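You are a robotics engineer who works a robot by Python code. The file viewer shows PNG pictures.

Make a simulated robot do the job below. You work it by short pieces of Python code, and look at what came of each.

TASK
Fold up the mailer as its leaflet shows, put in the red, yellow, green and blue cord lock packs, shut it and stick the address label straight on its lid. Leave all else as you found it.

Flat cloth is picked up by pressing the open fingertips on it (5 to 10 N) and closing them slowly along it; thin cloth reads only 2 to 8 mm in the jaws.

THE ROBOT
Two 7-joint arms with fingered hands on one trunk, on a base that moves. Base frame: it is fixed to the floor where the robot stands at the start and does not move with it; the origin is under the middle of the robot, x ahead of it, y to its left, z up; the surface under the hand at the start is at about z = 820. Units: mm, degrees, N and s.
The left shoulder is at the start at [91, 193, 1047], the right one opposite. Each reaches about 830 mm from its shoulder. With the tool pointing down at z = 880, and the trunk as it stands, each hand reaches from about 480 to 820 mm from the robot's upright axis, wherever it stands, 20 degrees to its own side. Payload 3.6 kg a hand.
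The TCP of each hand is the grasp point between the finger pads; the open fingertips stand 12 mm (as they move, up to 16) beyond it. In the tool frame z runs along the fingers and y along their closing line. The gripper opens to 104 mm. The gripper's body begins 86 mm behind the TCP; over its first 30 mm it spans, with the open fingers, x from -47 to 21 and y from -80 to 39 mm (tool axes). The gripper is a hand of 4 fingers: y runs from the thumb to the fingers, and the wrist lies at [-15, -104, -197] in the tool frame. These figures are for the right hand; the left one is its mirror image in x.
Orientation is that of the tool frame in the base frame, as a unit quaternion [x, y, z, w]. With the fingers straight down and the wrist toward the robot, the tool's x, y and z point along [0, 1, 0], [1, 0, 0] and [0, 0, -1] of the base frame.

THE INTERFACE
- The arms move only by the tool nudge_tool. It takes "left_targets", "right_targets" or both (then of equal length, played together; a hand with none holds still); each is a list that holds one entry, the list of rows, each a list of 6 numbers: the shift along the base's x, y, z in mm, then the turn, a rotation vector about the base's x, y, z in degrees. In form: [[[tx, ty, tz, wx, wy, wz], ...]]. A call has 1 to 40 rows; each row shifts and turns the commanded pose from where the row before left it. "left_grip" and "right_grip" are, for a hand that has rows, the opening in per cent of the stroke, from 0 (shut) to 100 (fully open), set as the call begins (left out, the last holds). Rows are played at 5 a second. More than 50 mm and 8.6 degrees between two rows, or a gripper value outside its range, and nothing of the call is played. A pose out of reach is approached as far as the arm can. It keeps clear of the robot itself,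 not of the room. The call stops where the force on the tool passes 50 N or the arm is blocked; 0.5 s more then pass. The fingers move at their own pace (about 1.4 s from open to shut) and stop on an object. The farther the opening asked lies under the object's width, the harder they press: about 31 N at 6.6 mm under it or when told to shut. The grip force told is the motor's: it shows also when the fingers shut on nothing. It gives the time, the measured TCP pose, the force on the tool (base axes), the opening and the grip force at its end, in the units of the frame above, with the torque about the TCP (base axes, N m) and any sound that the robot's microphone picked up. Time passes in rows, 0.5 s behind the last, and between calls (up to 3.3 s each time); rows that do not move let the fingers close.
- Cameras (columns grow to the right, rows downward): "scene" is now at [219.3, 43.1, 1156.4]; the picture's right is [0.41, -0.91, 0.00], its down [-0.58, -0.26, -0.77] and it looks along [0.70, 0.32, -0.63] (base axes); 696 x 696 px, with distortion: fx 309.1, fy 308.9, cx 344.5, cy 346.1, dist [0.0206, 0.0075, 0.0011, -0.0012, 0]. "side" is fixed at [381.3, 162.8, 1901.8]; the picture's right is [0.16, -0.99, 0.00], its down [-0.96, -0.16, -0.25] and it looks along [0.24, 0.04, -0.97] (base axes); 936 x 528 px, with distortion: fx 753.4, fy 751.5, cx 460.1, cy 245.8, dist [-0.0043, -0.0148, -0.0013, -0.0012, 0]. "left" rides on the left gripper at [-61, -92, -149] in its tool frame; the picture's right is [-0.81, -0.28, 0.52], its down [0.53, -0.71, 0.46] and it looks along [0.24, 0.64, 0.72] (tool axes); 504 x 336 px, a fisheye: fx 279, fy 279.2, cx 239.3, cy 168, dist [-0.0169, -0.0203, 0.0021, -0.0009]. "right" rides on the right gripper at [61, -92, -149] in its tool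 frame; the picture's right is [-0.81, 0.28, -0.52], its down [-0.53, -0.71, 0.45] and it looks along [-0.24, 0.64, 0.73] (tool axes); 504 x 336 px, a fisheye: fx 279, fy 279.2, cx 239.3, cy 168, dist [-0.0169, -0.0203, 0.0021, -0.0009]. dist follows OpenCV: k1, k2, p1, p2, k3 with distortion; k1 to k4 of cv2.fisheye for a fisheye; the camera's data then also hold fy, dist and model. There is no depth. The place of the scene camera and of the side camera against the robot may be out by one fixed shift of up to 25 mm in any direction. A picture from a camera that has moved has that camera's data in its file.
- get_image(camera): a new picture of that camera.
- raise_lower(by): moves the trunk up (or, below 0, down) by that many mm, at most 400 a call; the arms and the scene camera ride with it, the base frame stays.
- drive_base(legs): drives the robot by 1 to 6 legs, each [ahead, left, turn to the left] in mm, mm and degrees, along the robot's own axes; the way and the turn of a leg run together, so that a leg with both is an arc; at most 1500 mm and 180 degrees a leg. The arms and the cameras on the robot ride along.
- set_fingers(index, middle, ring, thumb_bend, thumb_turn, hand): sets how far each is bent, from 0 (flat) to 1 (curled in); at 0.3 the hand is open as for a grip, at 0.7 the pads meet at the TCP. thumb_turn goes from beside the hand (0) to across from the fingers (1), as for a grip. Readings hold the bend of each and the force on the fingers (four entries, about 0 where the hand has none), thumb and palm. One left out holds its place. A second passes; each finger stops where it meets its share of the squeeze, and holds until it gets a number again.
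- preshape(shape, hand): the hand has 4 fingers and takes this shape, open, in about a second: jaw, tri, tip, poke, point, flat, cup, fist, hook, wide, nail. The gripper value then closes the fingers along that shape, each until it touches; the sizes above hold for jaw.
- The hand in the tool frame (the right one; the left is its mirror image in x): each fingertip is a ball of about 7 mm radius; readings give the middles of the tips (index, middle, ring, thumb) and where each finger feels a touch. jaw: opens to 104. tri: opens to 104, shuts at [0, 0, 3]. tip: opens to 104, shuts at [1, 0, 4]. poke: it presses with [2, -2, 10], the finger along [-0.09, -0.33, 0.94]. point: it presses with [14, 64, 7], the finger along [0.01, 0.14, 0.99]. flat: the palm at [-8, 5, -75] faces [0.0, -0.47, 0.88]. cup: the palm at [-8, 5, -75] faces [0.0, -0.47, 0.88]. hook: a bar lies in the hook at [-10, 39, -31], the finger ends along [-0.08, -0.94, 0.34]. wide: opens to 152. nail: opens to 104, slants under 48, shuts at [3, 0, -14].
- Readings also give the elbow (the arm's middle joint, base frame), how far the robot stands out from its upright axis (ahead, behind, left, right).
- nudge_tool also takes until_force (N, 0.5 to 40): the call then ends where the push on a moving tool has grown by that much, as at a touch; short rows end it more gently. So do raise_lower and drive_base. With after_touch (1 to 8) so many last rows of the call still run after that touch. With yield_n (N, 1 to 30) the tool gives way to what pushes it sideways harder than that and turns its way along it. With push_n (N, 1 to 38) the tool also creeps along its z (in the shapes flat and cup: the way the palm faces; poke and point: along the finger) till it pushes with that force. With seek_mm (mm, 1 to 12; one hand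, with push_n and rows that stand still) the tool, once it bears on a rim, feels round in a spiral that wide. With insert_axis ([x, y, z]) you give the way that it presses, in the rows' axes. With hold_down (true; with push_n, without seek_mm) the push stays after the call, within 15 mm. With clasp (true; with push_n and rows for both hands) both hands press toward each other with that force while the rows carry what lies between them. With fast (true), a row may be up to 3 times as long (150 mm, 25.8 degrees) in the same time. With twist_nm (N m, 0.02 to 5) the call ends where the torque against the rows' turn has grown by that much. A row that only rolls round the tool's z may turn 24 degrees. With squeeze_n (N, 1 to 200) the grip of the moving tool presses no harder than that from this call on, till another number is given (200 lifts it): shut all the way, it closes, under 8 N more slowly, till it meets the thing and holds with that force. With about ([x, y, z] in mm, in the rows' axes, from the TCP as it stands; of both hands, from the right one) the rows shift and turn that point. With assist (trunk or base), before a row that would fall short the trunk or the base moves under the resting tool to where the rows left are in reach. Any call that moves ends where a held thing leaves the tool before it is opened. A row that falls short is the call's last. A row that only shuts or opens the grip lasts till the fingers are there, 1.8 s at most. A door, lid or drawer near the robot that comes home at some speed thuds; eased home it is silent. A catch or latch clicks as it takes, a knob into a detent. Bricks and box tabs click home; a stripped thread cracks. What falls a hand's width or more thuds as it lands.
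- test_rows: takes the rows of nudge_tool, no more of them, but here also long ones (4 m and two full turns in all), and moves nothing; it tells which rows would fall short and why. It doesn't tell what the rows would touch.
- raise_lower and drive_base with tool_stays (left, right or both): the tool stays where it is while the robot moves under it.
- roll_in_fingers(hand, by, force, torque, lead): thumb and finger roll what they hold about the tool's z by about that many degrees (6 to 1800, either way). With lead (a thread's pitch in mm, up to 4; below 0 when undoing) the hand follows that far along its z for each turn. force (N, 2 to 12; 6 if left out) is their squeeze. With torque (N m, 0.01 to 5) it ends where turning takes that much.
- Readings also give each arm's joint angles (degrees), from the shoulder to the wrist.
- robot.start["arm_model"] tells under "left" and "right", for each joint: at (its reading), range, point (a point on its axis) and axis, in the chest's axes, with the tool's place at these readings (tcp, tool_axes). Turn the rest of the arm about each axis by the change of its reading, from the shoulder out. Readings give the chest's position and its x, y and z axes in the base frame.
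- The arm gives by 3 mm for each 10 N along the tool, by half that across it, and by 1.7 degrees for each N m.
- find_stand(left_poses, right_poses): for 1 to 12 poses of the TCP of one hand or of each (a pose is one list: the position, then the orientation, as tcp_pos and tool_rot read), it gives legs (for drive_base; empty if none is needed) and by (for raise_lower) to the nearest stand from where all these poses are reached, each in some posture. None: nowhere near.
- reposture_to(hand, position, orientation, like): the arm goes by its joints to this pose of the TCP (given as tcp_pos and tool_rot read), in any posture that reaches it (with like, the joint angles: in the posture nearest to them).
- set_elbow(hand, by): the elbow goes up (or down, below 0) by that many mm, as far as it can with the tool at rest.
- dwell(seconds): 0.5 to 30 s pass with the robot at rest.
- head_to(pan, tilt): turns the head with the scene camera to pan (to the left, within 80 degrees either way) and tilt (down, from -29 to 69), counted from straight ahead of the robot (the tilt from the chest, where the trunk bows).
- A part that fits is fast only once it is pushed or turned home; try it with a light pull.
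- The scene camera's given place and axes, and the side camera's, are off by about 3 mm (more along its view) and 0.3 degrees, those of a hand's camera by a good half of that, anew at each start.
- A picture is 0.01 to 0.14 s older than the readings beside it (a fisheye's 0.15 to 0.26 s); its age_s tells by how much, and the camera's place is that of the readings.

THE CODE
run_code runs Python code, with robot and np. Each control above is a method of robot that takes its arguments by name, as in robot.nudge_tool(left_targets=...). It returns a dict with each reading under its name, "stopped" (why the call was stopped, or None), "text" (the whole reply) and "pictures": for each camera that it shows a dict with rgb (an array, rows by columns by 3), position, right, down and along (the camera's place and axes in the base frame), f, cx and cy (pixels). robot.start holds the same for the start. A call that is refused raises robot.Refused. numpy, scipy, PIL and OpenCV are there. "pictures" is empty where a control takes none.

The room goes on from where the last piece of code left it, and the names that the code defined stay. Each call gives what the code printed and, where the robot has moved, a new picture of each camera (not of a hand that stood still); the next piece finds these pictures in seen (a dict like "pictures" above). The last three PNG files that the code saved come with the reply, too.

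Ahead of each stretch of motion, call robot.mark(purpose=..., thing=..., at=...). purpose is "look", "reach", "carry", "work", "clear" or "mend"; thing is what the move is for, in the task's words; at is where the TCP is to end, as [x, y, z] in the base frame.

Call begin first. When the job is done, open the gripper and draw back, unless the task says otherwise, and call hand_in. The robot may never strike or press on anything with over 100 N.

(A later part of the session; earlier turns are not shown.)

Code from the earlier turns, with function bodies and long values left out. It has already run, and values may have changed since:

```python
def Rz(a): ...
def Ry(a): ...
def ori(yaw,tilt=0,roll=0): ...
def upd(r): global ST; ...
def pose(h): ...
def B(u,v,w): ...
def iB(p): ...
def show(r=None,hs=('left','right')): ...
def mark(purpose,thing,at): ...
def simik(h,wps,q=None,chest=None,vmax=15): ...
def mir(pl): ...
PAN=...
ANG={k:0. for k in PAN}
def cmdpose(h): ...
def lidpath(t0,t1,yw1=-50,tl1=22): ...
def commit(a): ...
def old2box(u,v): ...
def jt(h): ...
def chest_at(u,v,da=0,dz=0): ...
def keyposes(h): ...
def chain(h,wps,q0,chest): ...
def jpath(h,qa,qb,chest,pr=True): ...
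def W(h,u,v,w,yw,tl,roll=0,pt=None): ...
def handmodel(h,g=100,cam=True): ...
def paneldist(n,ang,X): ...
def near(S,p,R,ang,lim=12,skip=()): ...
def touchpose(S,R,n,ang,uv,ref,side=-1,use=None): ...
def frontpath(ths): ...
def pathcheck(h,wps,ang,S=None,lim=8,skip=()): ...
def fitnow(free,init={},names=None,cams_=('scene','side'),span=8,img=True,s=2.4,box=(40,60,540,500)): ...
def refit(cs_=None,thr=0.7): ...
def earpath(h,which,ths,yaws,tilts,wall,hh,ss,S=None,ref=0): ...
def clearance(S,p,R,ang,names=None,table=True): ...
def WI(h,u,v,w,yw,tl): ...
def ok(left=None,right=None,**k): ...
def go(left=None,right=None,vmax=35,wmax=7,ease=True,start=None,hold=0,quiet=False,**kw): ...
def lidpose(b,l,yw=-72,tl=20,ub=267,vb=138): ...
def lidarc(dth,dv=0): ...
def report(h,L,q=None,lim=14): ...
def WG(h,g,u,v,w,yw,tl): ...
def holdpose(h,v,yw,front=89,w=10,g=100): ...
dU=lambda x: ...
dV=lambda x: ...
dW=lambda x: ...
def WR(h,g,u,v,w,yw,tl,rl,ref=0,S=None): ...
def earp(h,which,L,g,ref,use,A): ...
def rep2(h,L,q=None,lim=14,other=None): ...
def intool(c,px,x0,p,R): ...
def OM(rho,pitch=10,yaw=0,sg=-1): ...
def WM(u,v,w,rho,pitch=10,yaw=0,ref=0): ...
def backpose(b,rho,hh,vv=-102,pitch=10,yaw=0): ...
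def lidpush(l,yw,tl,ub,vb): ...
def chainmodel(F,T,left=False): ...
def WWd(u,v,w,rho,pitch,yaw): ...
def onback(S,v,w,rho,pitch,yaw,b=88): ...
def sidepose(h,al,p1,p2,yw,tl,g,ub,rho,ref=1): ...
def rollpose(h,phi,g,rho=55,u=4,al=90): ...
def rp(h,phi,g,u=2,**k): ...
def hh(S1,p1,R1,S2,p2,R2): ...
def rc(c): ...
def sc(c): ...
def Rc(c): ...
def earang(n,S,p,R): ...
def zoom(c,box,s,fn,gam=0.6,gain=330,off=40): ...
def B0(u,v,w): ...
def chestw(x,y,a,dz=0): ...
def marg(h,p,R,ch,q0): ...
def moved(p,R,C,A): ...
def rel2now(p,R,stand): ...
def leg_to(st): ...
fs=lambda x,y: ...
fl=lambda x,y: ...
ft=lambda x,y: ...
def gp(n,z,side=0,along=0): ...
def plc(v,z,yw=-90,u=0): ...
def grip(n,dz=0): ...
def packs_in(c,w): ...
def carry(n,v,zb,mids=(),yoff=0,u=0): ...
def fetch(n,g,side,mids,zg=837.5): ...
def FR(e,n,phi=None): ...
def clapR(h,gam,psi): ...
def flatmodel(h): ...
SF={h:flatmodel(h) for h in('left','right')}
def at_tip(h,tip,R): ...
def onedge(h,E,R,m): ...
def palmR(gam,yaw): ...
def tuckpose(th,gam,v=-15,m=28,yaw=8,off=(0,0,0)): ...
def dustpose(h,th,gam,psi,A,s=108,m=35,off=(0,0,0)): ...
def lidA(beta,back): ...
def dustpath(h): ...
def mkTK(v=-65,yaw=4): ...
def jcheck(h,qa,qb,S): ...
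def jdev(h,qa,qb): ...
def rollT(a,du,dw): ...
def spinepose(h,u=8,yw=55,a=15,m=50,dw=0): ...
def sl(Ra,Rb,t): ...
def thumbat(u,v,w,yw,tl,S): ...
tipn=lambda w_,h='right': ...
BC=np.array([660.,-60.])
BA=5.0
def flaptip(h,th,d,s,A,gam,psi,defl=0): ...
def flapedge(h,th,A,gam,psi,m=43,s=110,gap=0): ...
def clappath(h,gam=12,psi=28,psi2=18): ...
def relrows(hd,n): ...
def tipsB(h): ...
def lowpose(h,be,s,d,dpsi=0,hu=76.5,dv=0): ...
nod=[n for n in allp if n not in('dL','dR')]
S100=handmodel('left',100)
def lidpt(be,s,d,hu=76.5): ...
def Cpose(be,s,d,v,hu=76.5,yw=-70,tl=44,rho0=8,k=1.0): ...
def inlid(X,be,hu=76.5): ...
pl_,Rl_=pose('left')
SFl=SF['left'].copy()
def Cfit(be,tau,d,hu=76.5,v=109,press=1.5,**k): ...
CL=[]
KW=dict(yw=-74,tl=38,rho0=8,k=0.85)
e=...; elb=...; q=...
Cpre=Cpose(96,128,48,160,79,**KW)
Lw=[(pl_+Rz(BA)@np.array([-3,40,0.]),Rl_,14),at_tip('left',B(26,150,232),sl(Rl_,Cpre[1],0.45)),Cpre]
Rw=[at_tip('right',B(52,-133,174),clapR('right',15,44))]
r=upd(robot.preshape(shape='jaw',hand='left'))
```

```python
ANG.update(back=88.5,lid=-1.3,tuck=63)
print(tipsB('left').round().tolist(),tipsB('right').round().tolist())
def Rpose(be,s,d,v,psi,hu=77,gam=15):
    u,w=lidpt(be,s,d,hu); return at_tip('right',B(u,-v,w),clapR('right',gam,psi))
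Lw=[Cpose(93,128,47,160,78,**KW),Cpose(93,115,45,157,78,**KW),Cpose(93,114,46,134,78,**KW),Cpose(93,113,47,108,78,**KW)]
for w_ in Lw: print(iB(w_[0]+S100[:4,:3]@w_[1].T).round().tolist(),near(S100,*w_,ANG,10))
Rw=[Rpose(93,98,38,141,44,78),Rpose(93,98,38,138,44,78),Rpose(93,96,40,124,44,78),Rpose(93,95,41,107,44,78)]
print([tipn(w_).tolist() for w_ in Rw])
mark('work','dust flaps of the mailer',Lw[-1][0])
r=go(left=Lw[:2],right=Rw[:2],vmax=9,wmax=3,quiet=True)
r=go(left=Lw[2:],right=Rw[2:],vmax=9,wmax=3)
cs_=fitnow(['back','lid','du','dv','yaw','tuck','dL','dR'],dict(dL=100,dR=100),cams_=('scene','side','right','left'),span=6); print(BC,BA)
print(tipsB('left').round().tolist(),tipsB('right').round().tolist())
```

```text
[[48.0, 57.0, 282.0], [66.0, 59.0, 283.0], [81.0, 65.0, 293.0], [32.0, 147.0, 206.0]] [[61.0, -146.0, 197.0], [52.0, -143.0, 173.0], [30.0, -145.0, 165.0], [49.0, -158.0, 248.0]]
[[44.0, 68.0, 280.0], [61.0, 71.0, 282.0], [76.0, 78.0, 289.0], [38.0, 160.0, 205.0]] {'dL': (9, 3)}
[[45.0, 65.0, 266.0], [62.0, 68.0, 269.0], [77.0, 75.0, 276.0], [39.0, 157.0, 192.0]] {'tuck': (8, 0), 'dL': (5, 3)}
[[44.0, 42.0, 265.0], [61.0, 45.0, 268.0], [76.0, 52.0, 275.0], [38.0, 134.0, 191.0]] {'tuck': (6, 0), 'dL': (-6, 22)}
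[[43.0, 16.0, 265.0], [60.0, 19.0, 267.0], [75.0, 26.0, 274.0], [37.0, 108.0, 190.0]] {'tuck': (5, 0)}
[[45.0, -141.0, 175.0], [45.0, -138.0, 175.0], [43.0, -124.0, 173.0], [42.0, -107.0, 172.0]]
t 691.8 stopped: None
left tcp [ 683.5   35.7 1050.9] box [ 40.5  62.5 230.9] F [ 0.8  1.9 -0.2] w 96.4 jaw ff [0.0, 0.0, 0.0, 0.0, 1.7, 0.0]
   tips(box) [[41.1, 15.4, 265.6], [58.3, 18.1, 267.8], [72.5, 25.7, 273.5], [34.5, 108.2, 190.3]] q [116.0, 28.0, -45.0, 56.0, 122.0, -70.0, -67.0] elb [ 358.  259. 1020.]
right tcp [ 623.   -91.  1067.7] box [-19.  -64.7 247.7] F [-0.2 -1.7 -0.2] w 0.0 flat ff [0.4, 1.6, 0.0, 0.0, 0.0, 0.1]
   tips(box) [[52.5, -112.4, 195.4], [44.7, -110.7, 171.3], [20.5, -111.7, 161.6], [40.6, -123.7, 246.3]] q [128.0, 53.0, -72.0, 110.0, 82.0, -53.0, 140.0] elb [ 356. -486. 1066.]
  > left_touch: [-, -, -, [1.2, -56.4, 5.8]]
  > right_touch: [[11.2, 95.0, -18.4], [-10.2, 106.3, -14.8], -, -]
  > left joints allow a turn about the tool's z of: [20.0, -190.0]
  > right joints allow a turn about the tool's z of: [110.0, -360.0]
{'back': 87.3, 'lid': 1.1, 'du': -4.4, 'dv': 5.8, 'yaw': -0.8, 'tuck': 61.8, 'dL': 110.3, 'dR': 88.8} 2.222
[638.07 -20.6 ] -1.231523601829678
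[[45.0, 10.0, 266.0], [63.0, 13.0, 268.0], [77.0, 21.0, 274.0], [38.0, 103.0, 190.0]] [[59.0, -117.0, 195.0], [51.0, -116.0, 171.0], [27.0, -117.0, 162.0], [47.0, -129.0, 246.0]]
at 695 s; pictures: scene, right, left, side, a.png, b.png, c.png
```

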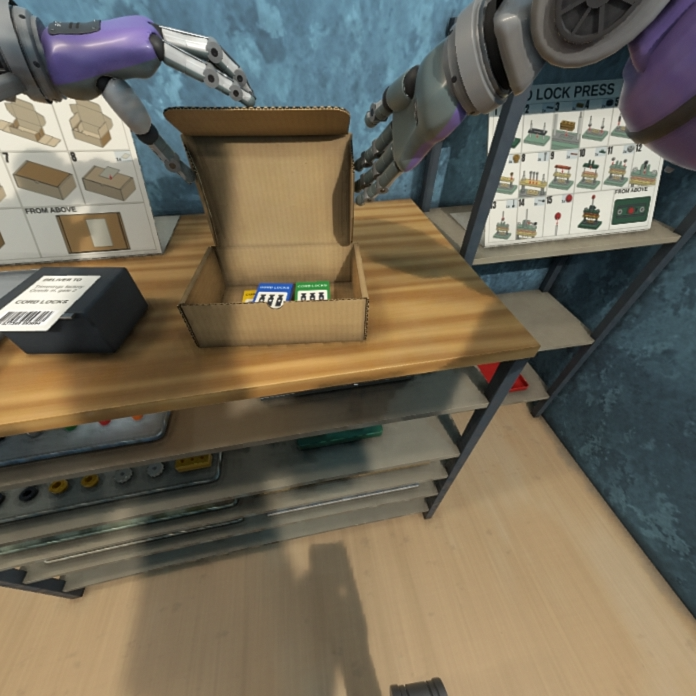

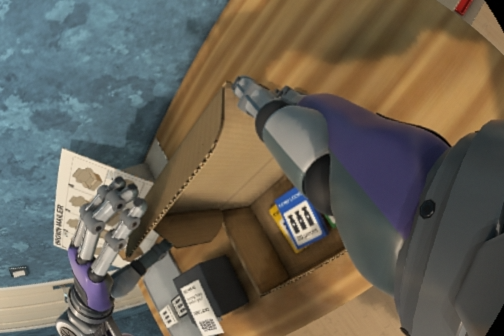

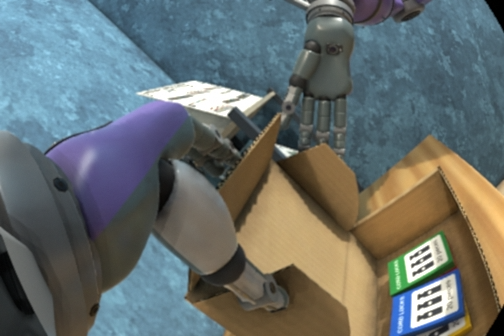

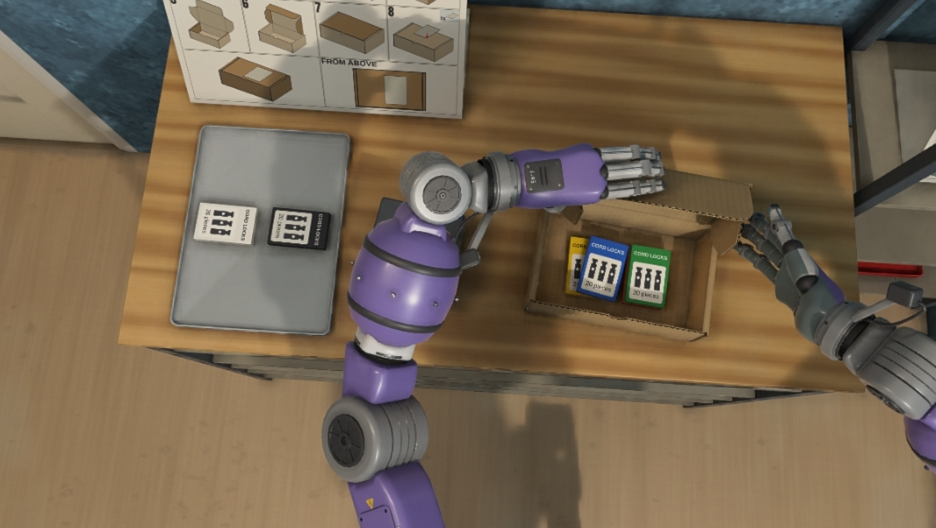

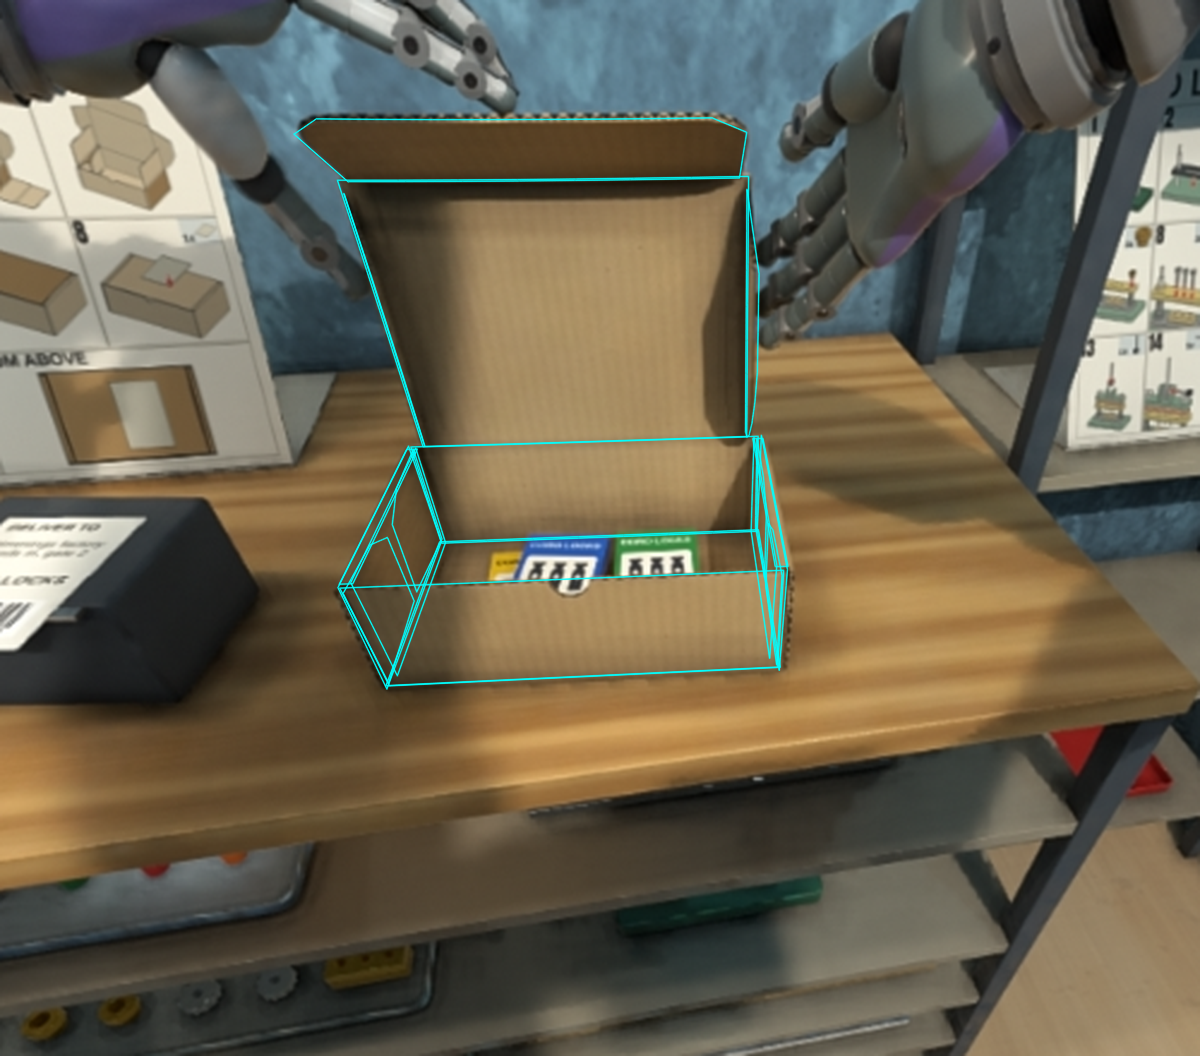

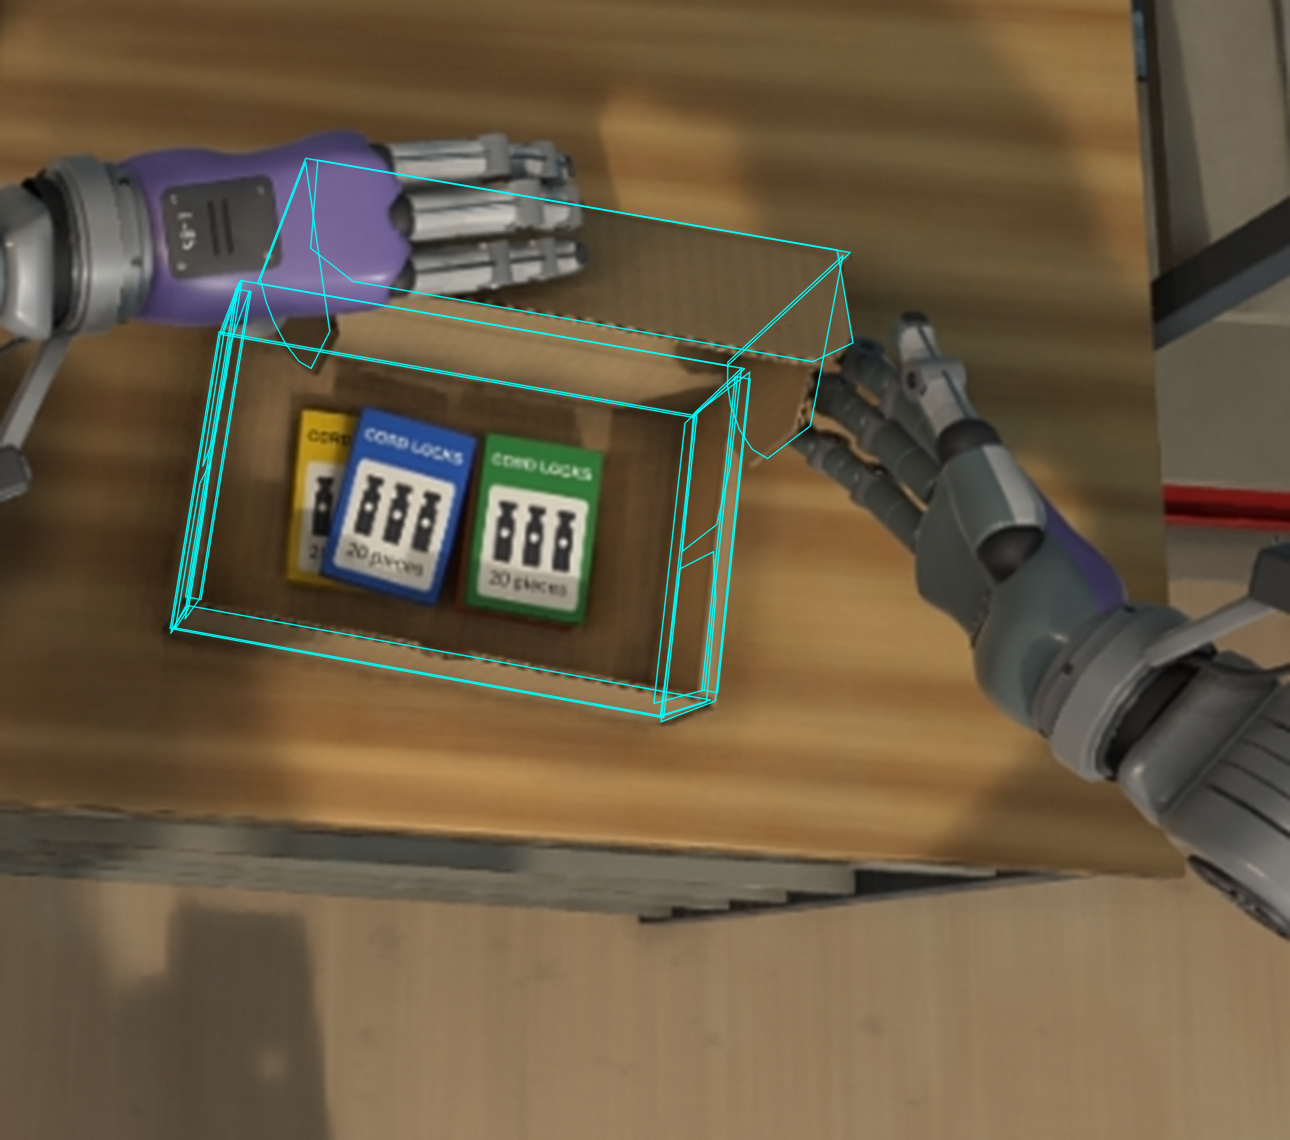

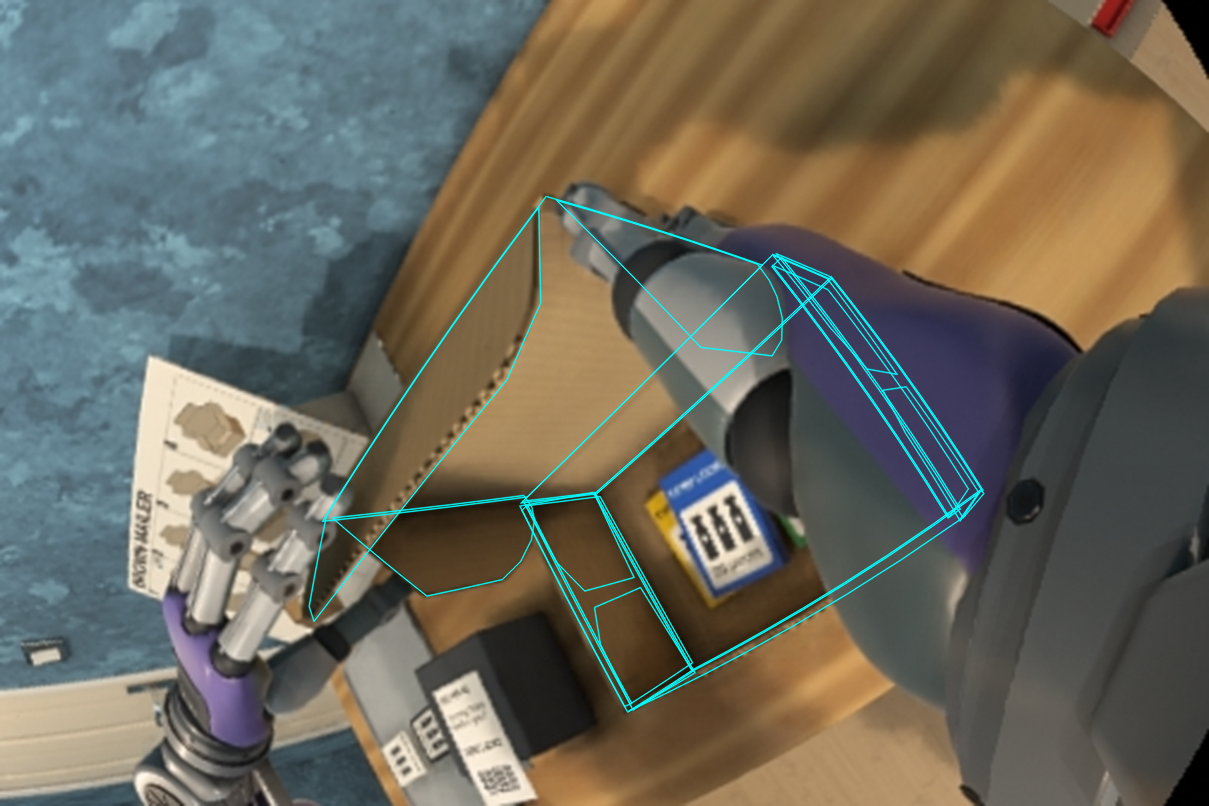

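```python
import inspect
print(BC,BA,ANG)
print(tipsB('left'));print(tipsB('right'))
from PIL import Image
for c in ['scene','side','left','right']:
    r=robot.get_image(camera=c)
    print(c, list(r['pictures'].keys()))
    globals()['im_'+c]=r['pictures'][c]
Image.fromarray(im_scene['rgb']).save('s1.png')
Image.fromarray(im_side['rgb']).save('s2.png')
Image.fromarray(np.vstack([im_left['rgb'],im_right['rgb']])).save('s3.png')
```

```text
[638.07 -20.6 ] -1.231523601829678 {'base': 0.0, 'front': 88, 'back': 87.26298748494871, 'lid': 1.1479223336403837, 'tuck': 61.773369153423545, 'eFL': 90, 'eBL': 90, 'dL': 110.25814351996834, 'oL': 90, 'sL': 90, 'iL': 90, 'eFR': 90, 'eBR': 90, 'dR': 88.80875617481297, 'oR': 89, 'sR': 90, 'iR': 90}
[[ 45.43  10.17 265.57]
 [ 62.58  13.19 267.84]
 [ 76.65  20.92 273.53]
 [ 37.56 102.87 190.32]]
[[  58.53 -117.45  195.44]
 [  50.72 -115.8   171.33]
 [  26.57 -117.15  161.64]
 [  46.8  -128.92  246.26]]
scene ['scene']
side ['side']
left ['left']
right ['right']
at 697 s; pictures: s1.png, s2.png, s3.png
```

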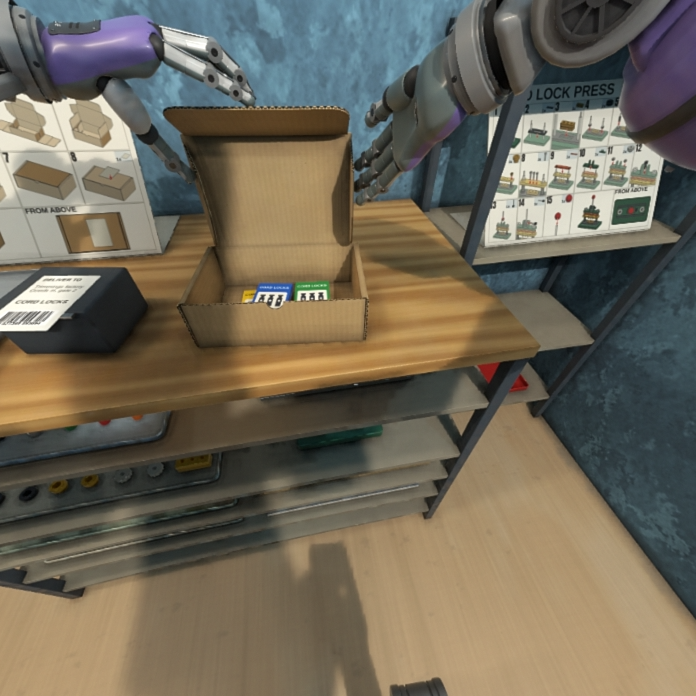

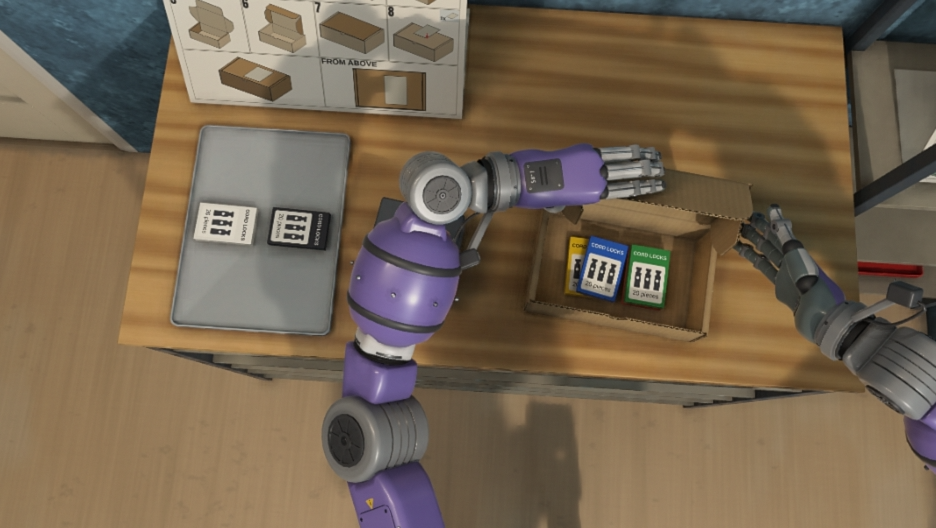

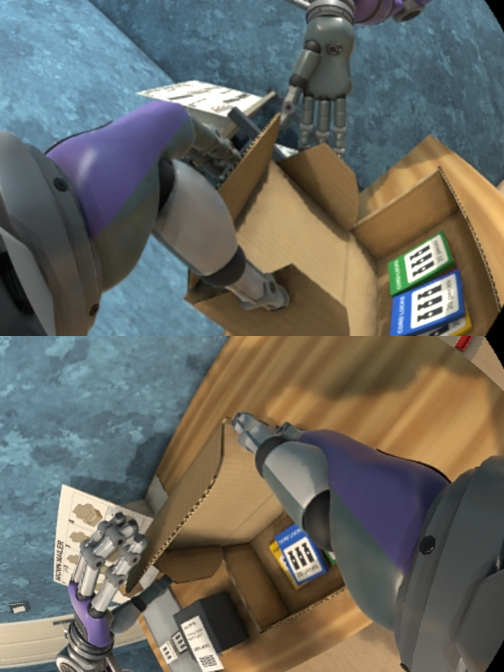

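```python
print(KW)
print(lidpt(0,0,0),lidpt(90,149,0),lidpt(90,149,70),lidpt(0,149,70))
LW=[(92,76,46,78.5),(84,78,44,77.5),(72,78,43,77),(60,77,41,76.5),(48,76,40,76.5)]
np.set_printoptions(precision=1,suppress=True,linewidth=160)
lw=[]
for a in LW:
    res=Cfit(*a,**KW)
    lw.append(res[0])
    print(a, res[1:], iB(res[0][0]))
    T=tipn(res[0],'left') if True else None
    print(T)
print(inlid(tipsB('right')[1],92,79), inlid(tipsB('right')[0],92,79), inlid(tipsB('right')[2],92,79))
print(inlid(tipsB('left')[3],92,79),inlid(tipsB('left')[0],92,79),inlid(tipsB('left')[1],92,79))
print(simik('left',lw))
```

```text
{'yw': -74, 'tl': 38, 'rho0': 8, 'k': 0.85}
(np.float64(76.5), np.float64(75.0)) (np.float64(76.49999999999999), np.float64(224.0)) (np.float64(6.499999999999986), np.float64(224.0)) (np.float64(-72.5), np.float64(5.0))
(92, 76, 46, 78.5) (np.float64(92.0), [[166.0, 44.0, 17.0], [170.0, 27.0, 20.0], [178.0, 12.0, 27.0]], [-2.0, 6.0, 17.0]) [ 40.6  64.7 208.8]
[ 54.  -1. 293.]
(84, 78, 44, 77.5) (np.float64(89.5), [[164.0, 40.0, 17.0], [167.0, 23.0, 20.0], [174.0, 8.0, 27.0]], [-2.0, 5.0, 15.0]) [ 24.4  64.7 200. ]
[ 28.  -1. 286.]
(72, 78, 43, 77) (np.float64(89.0), [[163.0, 37.0, 17.0], [166.0, 20.0, 20.0], [173.0, 5.0, 27.0]], [-2.0, 4.0, 14.0]) [  1.4  64.7 186.3]
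[-10.  -1. 271.]
(60, 77, 41, 76.5) (np.float64(89.0), [[163.0, 32.0, 17.0], [165.0, 15.0, 20.0], [171.0, 0.0, 27.0]], [-2.0, 4.0, 14.0]) [-17.6  64.7 169.6]
[-44.  -1. 251.]
(48, 76, 40, 76.5) (np.float64(89.0), [[163.0, 29.0, 17.0], [164.0, 12.0, 20.0], [170.0, -3.0, 27.0]], [-2.0, 4.0, 13.0]) [-33.4  64.7 149.3]
[-74.  -1. 225.]
[-746.4  638.5 -107.8] [-722.   631.5 -109.3] [-756.9  662.3 -109.7]
[-728.1  657.   110.5] [-652.5  649.8   18. ] [-649.6  632.8   21.4]
(array([ 73.,  25.,  -7.,  95., 106., -69., -96.]), np.float64(0.0), array([272., 255., 839.]))
at 697 s; pictures: none, as the robot has not moved
```

```python
for t in tipsB('right'): print(inlid(B(*t),92,79))
for t in tipsB('left'): print(inlid(B(*t),92,79))
RW=[(92,95,36,108,44,78.5),(84,93,38,107,41,77.5),(72,92,40,106,35,77),(60,91,40,106,28,76.5),(48,90,40,106,21,76.5)]
rw=[Rpose(*a) for a in RW]
for a,w in zip(RW,rw):
    p,R=w[:2]
    print(a,iB(p))
    S=SF['right']
    X=np.array([iB(x) for x in (p+ (R.apply(S) if hasattr(R,'apply') else S@R.T))]) if True else None
    print('  min w',X[:,2].min(),' min|v| where w<90', (np.abs(X[X[:,2]<90][:,1]).min() if (X[:,2]<90).any() else None))
q=None
for i in range(1,6):
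    print(simik('right',rw[:i]), simik('left',lw[:i]))
```

```text
[ 119.6   24.7 -117.4]
[  95.3   31.6 -115.8]
[  84.8   55.4 -117.1]
[ 170.    38.2 -128.9]
[189.3  40.2  10.2]
[192.1  23.1  13.2]
[198.3   9.3  20.9]
[113.8  45.4 102.9]
(92, 95, 36, 108, 44, 78.5) [-17.3 -64.8 247.5]
Traceback (most recent call last):
  File "code233", line 10, in <module>
    X=np.array([iB(x) for x in (p+ (R.apply(S) if hasattr(R,'apply') else S@R.T))]) if True else None
                                                                          ~^~~~
ValueError: matmul: Input operand 1 has a mismatch in its core dimension 0, with gufunc signature (n?,k),(k,m?)->(n?,m?) (size 3 is different from 4)
at 697 s; pictures: none, as the robot has not moved
```

```python
def bodyB(S,w):
    p,R=w[:2]
    X=p+(R.apply(S[:,:3]) if hasattr(R,'apply') else S[:,:3]@R.T)
    return np.array([iB(x) for x in X]),S[:,3]
print(type(rw[0][1]))
for a,w in zip(RW,rw):
    X,r=bodyB(SF['right'],w)
    print(a,iB(w[0]),' min w',(X[:,2]-r).min(), X[np.argmin(X[:,2]-r)])
for a,w in zip(LW,lw):
    X,r=bodyB(S100,w)
    print(a,iB(w[0]),' min w',(X[:,2]-r).min(), X[np.argmin(X[:,2]-r)])
for i in range(1,6):
    print(simik('right',rw[:i]), simik('left',lw[:i]))
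for i in range(5):
    print(hh(S100,lw[i][0],lw[i][1],SF['right'],rw[i][0],rw[i][1]))
print(iB(pose('right')[0]),iB(cmdpose('right')[0]),iB(pose('left')[0]),iB(cmdpose('left')[0]))
```

```text
<class 'numpy.ndarray'>
(92, 95, 36, 108, 44, 78.5) [-17.3 -64.8 247.5]  min w 155.16782433311826 [  23.2 -111.1  162.2]
(84, 93, 38, 107, 41, 77.5) [-37.1 -63.8 236.4]  min w 146.31700645158256 [   7.9 -110.1  153.3]
(72, 92, 40, 106, 35, 77) [-63.8 -62.8 215.6]  min w 130.68056403213123 [ -10.4 -109.1  137.7]
(60, 91, 40, 106, 28, 76.5) [-85.4 -62.8 189.7]  min w 111.89623400504266 [ -22.9 -109.1  118.9]
(48, 90, 40, 106, 21, 76.5) [-101.4  -62.8  160.7]  min w 90.97191498431758 [ -30.7 -109.1   98. ]
(92, 76, 46, 78.5) [ 40.6  64.7 208.8]  min w 161.54933293407183 [ 35.7 109.  168.5]
(84, 78, 44, 77.5) [ 24.4  64.7 200. ]  min w 152.41045725168377 [ 24.4 109.  159.4]
(72, 78, 43, 77) [  1.4  64.7 186.3]  min w 139.35629919214594 [  8.6 109.  146.4]
(60, 77, 41, 76.5) [-17.6  64.7 169.6]  min w 124.57626093681509 [ -3.5 109.  131.6]
(48, 76, 40, 76.5) [-33.4  64.7 149.3]  min w 83.14471416571874 [-155.3  218.5  106.1]
(array([124.,  52., -67., 111.,  79., -56., 142.]), np.float64(0.0), array([ 362., -482., 1054.])) (array([110.,  26., -35.,  57., 115., -75., -68.]), np.float64(0.0), array([361., 257., 992.]))
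(array([118.,  53., -63., 118.,  72., -56., 145.]), np.float64(0.0), array([ 355., -489., 1035.])) (array([101.,  27., -27.,  68., 110., -73., -69.]), np.float64(0.0), array([346., 265., 956.]))
(array([101.,  52., -49., 127.,  59., -60., 146.]), np.float64(0.0), array([ 345., -489.,  981.])) (array([ 91.,  29., -20.,  81., 108., -70., -75.]), np.float64(0.0), array([321., 272., 913.]))
(array([ 83.,  48., -36., 135.,  46., -63., 142.]), np.float64(0.0), array([ 325., -479.,  917.])) (array([ 81.,  27., -13.,  90., 106., -69., -84.]), np.float64(0.0), array([297., 267., 873.]))
(array([ 65.,  41., -26., 139.,  35., -62., 130.]), np.float64(0.0), array([ 286., -455.,  848.])) (array([ 73.,  25.,  -7.,  95., 106., -69., -96.]), np.float64(0.0), array([272., 255., 839.]))
(123, 0, 4)
(122, 0, 4)
(121, 0, 4)
(122, 0, 4)
(122, 0, 5)
[-13.6 -70.7 247.7] [-13.6 -70.7 247.7] [ 44.2  57.3 230.9] [ 44.1  56.9 230.8]
at 697 s; pictures: none, as the robot has not moved
```

```python
mark('work','mailer lid (shut it, dust flaps inside)',lw[1][0])
r=go(left=lw[:2],right=rw[:2],vmax=8,wmax=2.5,hold=2)
print(tipsB('left'),tipsB('right'))
print(r['text'])
```

```text
t 699.9 stopped: None
left tcp [ 663.6   44.4 1020. ] box [ 24.1  65.5 200. ] F [-1.1  0.8  2.2] w 92.9 jaw ff [1.9, 0.0, 0.1, 0.1, 1.2, 0.1]
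   tips(box) [[20.0, 18.5, 234.5], [36.8, 21.2, 238.9], [50.2, 28.6, 246.3], [23.9, 105.7, 161.4]] q [106.0, 33.0, -41.0, 67.0, 123.0, -66.0, -73.0] elb [338. 288. 981.]
right tcp [ 596.8  -84.2 1056.6] box [-39.9 -64.5 236.6] F [-1.2 -2.2  0.9] w 96.1 flat ff [0.0, 1.9, 0.0, 0.0, 0.0, 0.0]
   tips(box) [[34.7, -110.6, 188.4], [27.9, -107.2, 164.3], [4.8, -110.6, 152.6], [19.9, -123.3, 238.2]] q [126.0, 56.0, -73.0, 118.0, 74.0, -50.0, 148.0] elb [ 346. -498. 1063.]
  > left_mean force: [-0.59, 0.56, 2.11]
  > left_touch: [[-7.7, 53.9, 6.0], -, -, [0.1, -50.8, 6.1]]
  > right_mean force: [-0.02, -1.65, 0.9]
  > right_touch: [-, [-10.5, 105.3, -13.4], -, -]
  > left joints allow a turn about the tool's z of: [50.0, -40.0]
  > right joints allow a turn about the tool's z of: [110.0, -360.0]
[[ 20.   18.5 234.5]
 [ 36.8  21.2 238.9]
 [ 50.2  28.6 246.3]
 [ 23.9 105.7 161.4]] [[  34.7 -110.6  188.4]
 [  27.9 -107.2  164.3]
 [   4.8 -110.6  152.6]
 [  19.9 -123.3  238.2]]
time_s: 699.9
left_tcp_pos: [663.6, 44.4, 1020.0]
left_tool_rot: [0.919, 0.068, 0.186, 0.342]
left_contact_force: [-1.1, 0.8, 2.2]
left_mean force: [-0.59, 0.56, 2.11]
left_ft_torque: [0.01, -0.01, -0.04]
left_gripper_width: 92.9
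left_finger_force: 0.1
left_shape: jaw
left_bend: [0.31, 0.3, 0.3, 0.37, 0.97]
left_finger forces: [1.9, 0.0, 0.1, 0.1, 1.2, 0.1]
left_fingertips: [[-6.4, 58.1, 2.2], [11.0, 59.2, 4.3], [27.5, 58.6, 0.1], [-0.7, -55.6, 2.9]]
left_touch: [[-7.7, 53.9, 6.0], -, -, [0.1, -50.8, 6.1]]
left_joint angles: [106.2, 33.0, -40.9, 67.3, 122.7, -66.4, -73.2]
left_elbow: [338.5, 287.5, 980.6]
right_tcp_pos: [596.8, -84.2, 1056.6]
right_tool_rot: [0.716, 0.249, 0.333, -0.561]
right_contact_force: [-1.2, -2.2, 0.9]
right_mean force: [-0.02, -1.65, 0.9]
right_ft_torque: [-0.18, -0.09, -0.15]
right_gripper_width: 96.1
right_finger_force: 0.0
right_shape: flat
right_bend: [0.0, 0.0, 0.01, 0.7, 0.0]
right_finger forces: [0.0, 1.9, 0.0, 0.0, 0.0, 0.0]
right_fingertips: [[12.5, 96.2, -24.5], [-10.2, 105.8, -18.8], [-34.1, 97.0, -24.5], [40.5, 56.5, -46.9]]
right_touch: [-, [-10.5, 105.3, -13.4], -, -]
right_joint angles: [126.3, 55.5, -72.9, 117.8, 73.6, -50.4, 147.5]
right_elbow: [346.3, -498.5, 1063.3]
left joints allow a turn about the tool's z of: [50.0, -40.0]
right joints allow a turn about the tool's z of: [110.0, -360.0]
trunk travel left (down, up): [-275.0, 261.0]
robot x, y, heading: [17.5, -88.8, 5.3]
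stands out: [687.0, 288.0, 422.0, 504.0]
chest position: [91.9, -84.9, 1059.2]
chest axes: [[0.8117, 0.0759, -0.5791], [-0.093, 0.9957, 0.0002], [0.5766, 0.0537, 0.8153]]
head pan, tilt: [-10.0, 45.1]
at 700 s; pictures: scene, right, left, side
```

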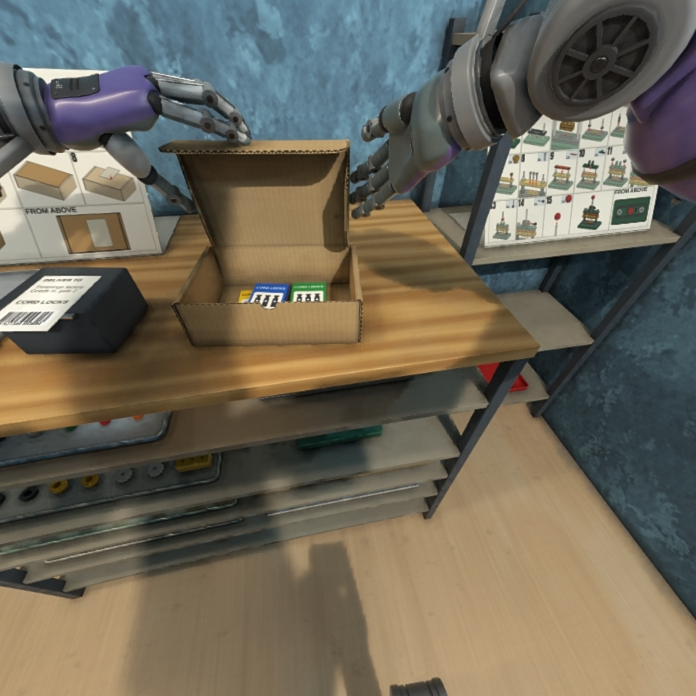

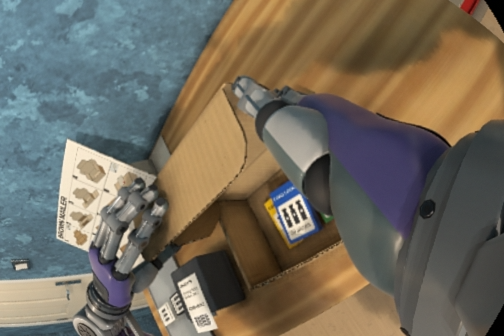

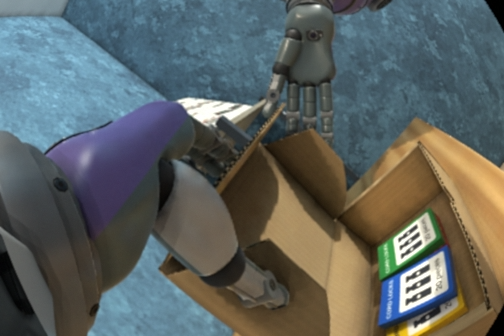

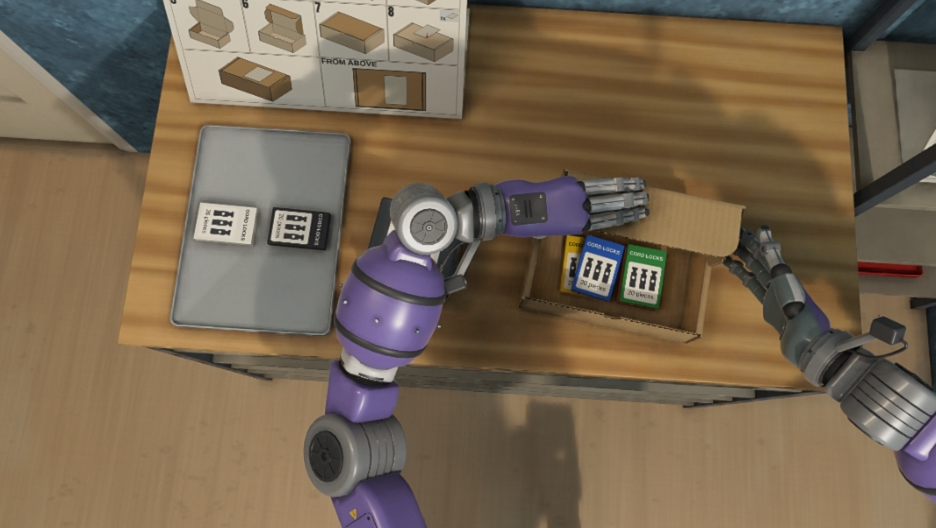

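```python
res=fitnow(['du','dv','yaw','lid','tuck','back'],init={'lid':10,'tuck':83},names=nod)
print(res); print(BC,BA,ANG)
```

```text
{'du': -5.7, 'dv': 8.6, 'yaw': -2.5, 'lid': 7.7, 'tuck': 92.0, 'back': 87.9} 1.306
[{'position': array([ 230.5,  -81.7, 1141.2]), 'right': array([-0.1, -1. , -0. ]), 'down': array([-0.7,  0.1, -0.7]), 'along': array([ 0.7, -0.1, -0.7]), 'f': 309.1, 'cx': 344.5, 'cy': 346.1, 'fy': 308.9, 'dist': array([ 0.,  0.,  0., -0.,  0.]), 'model': 'radial', 'age_s': 0.049, 'rgb': array([[[ 82, 108, 124],
        [ 82, 107, 123],
        [ 80, 105, 121],
        ...,
        [141, 144, 142],
        [144, 146, 145],
        [147, 150, 148]],

       [[ 84, 110, 126],
        [ 83, 108, 125],
        [ 81, 106, 123],
        ...,
        [141, 144, 143],
        [143, 147, 146],
        [147, 150, 149]],

       [[ 84, 110, 126],
        [ 83, 110, 126],
        [ 82, 108, 125],
        ...,
        [140, 143, 143],
        [144, 147, 146],
        [146, 149, 149]],

       ...,

       [[178, 149, 110],
        [180, 151, 112],
        [184, 155, 115],
        ...,
        [183, 158, 121],
        [184, 159, 122],
        [184, 159, 122]],

       [[179, 151, 111],
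        [182, 153, 114],
        [184, 155, 115],
        ...,
        [185, 160, 123],
        [184, 159, 122],
        [184, 160, 122]],

       [[181, 152, 113],
        [183, 154, 114],
        [184, 154, 115],
        ...,
        [184, 159, 122],
        [185, 159, 122],
        [184, 159, 122]]], shape=(696, 696, 3), dtype=uint8)}, {'position': array([ 372.3,  169.6, 1898.3]), 'right': array([ 0.2, -1. ,  0. ]), 'down': array([-1. , -0.2, -0.2]), 'along': array([ 0.2,  0. , -1. ]), 'f': 753.4, 'cx': 460.1, 'cy': 245.8, 'fy': 751.5, 'dist': array([-0., -0., -0., -0.,  0.]), 'model': 'radial', 'age_s': 0.076, 'rgb': array([[[ 81, 107, 118],
        [ 78, 104, 114],
        [ 78, 103, 113],
        ...,
        [ 42,  56,  61],
        [ 43,  57,  63],
        [ 43,  59,  64]],

       [[ 80, 107, 118],
        [ 74, 100, 110],
        [ 72,  97, 107],
        ...,
        [ 39,  53,  58],
        [ 40,  55,  60],
        [ 42,  57,  62]],

       [[ 86, 113, 124],
        [ 83, 109, 119],
        [ 77, 101, 111],
        ...,
        [ 36,  49,  55],
        [ 37,  51,  56],
        [ 39,  54,  58]],

       ...,

       [[146, 120,  88],
        [145, 120,  87],
        [144, 120,  87],
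        ...,
        [118, 101,  80],
        [116, 101,  80],
        [116, 101,  79]],

       [[145, 120,  87],
        [145, 119,  87],
        [144, 119,  87],
        ...,
        [117, 101,  79],
        [117, 101,  80],
        [115, 100,  79]],

       [[146, 120,  87],
        [145, 119,  87],
        [144, 119,  86],
        ...,
        [115,  99,  78],
        [115,  98,  78],
        [113,  97,  77]]], shape=(528, 936, 3), dtype=uint8)}]
[632.6 -11.8] -3.766431664159157 {'base': 0.0, 'front': 88, 'back': 87.94749024600955, 'lid': 7.694725332792458, 'tuck': 91.96888766622541, 'eFL': 90, 'eBL': 90, 'dL': 110.25814351996834, 'oL': 90, 'sL': 90, 'iL': 90, 'eFR': 90, 'eBR': 90, 'dR': 88.80875617481297, 'oR': 89, 'sR': 90, 'iR': 90}
at 703 s; pictures: a.png, b.png
```

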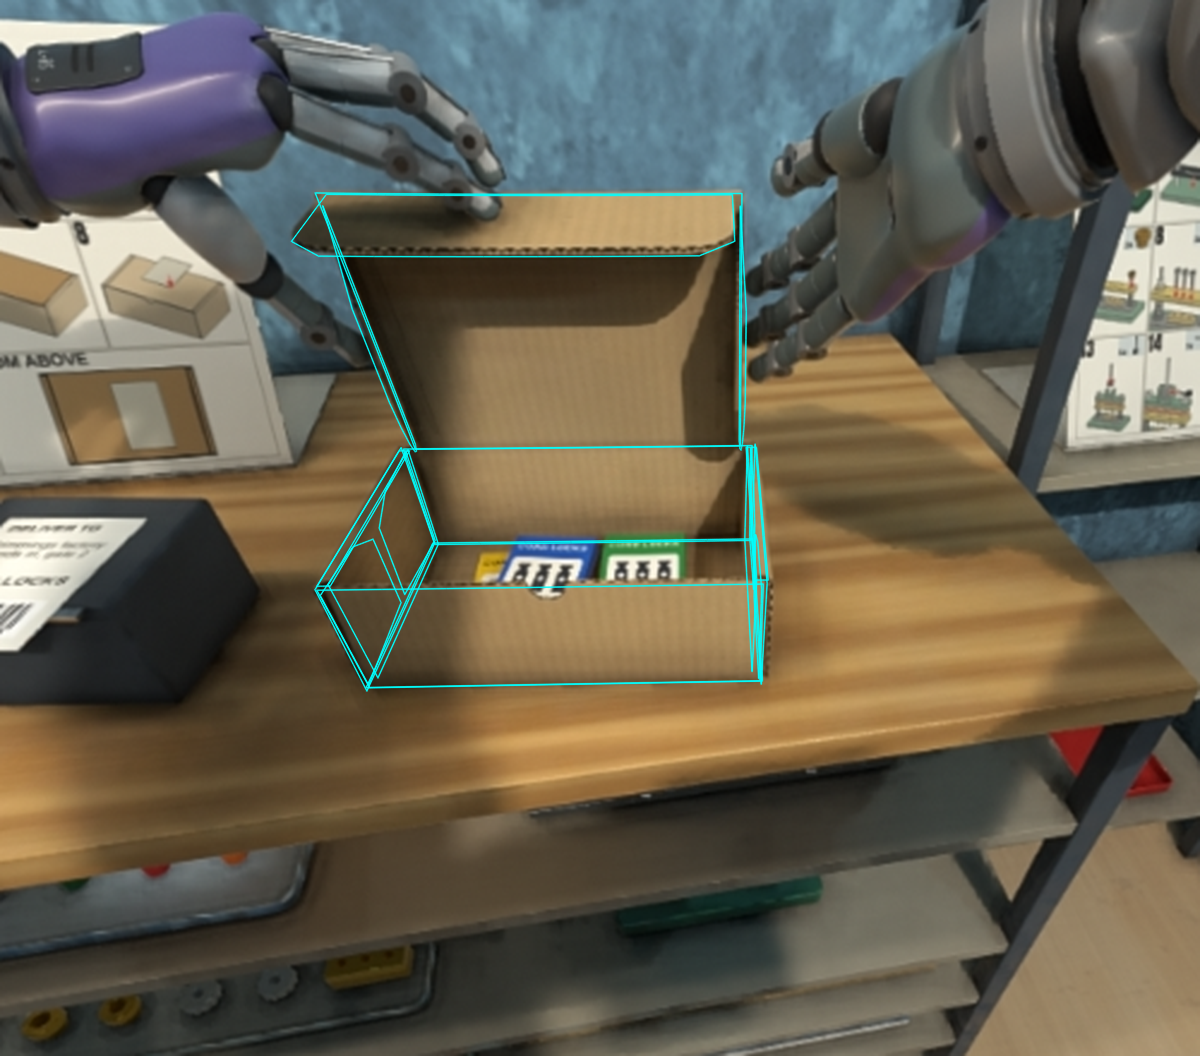

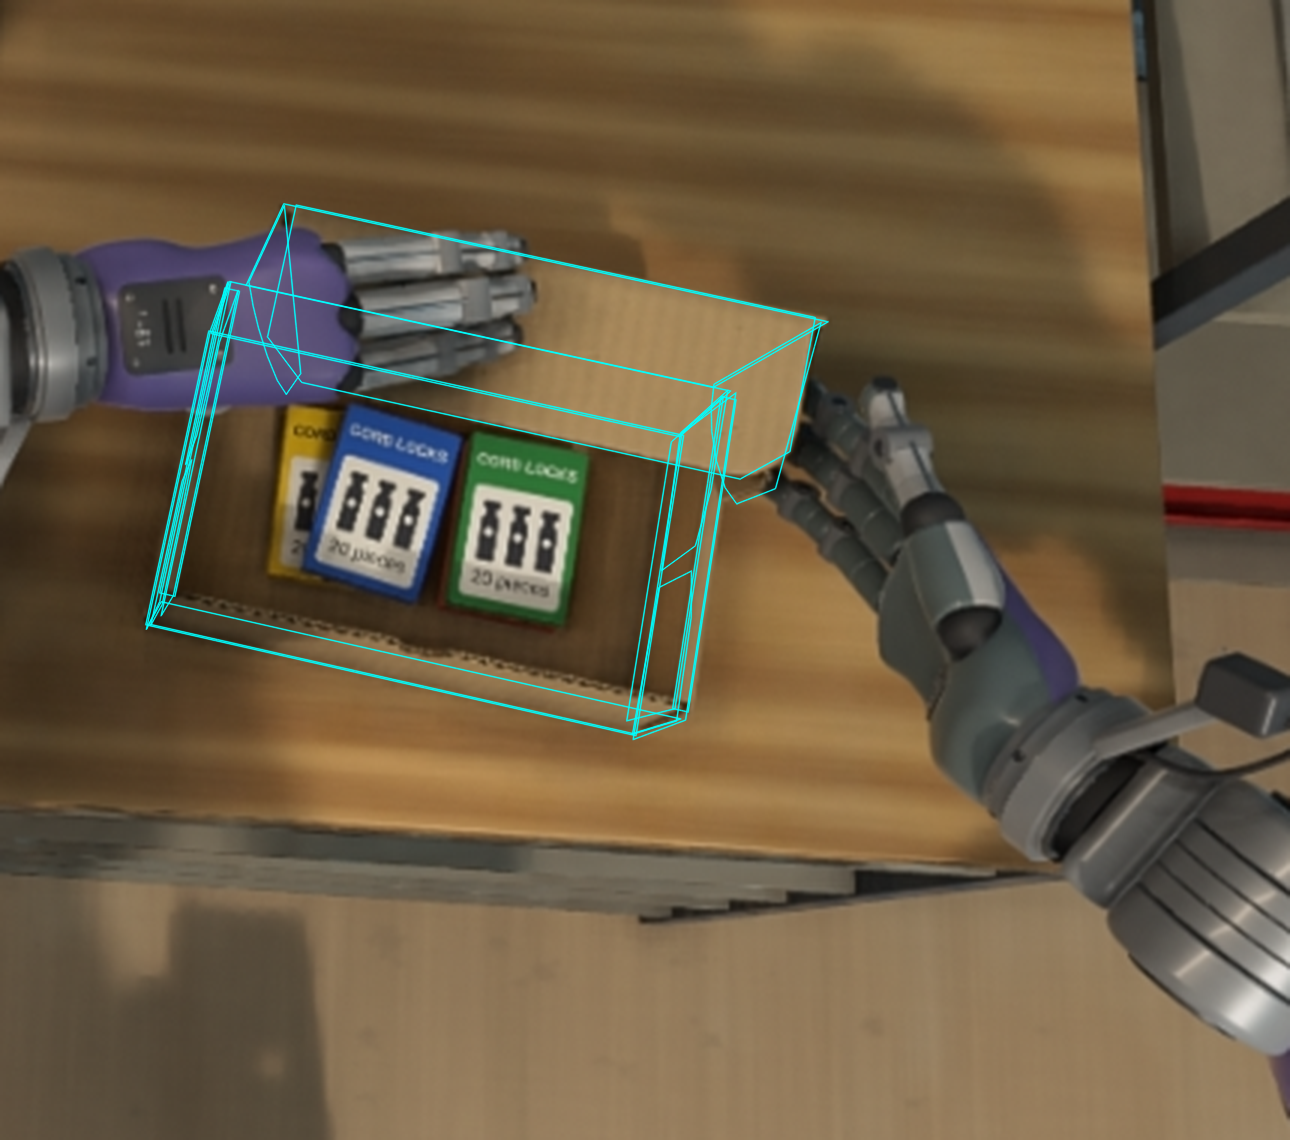

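```python
def lidtips(be,hu=77.5):
    for h in ['left','right']:
        print(h,np.array([inlid(B(*t),be,hu) for t in tipsB(h)]).round(1).tolist())
lidtips(84.4,78.5)
P=PAN if isinstance(PAN,dict) else None
print({k:(v if k in('dL','dR','tuck','lid') else None) for k,v in PAN.items() if k in('dL','dR','tuck','lid')})
zoom(seen['left'],(180,80,400,300),4,'z1.png')
zoom(seen['scene'],(280,110,420,270),6,'z2.png')
```

```text
left [[164.0, 37.5, 11.0], [166.7, 20.5, 14.4], [172.8, 6.7, 22.4], [91.2, 44.6, 98.3]]
right [[116.1, 21.7, -117.3], [92.7, 30.9, -114.2], [83.4, 54.9, -118.7], [167.0, 31.0, -130.6]]
{'lid': ('back', [(151, -110), (300, -110), (300, 110), (151, 110)], (151, 0), (0, -1)), 'tuck': ('lid', [(300, -105), (355, -105), (370, -88), (370, 88), (355, 105), (300, 105)], (300, 0), (0, -1)), 'dL': ('lid', [(154, 110), (156, 122), (163, 134), (178, 150), (198, 165), (219, 175), (269, 175), (294, 110)], (0, 110), (1, 0)), 'dR': ('lid', [(154, -110), (156, -122), (163, -134), (178, -150), (198, -165), (219, -175), (269, -175), (294, -110)], (0, -110), (-1, 0))}
at 703 s; pictures: z1.png, z2.png
```

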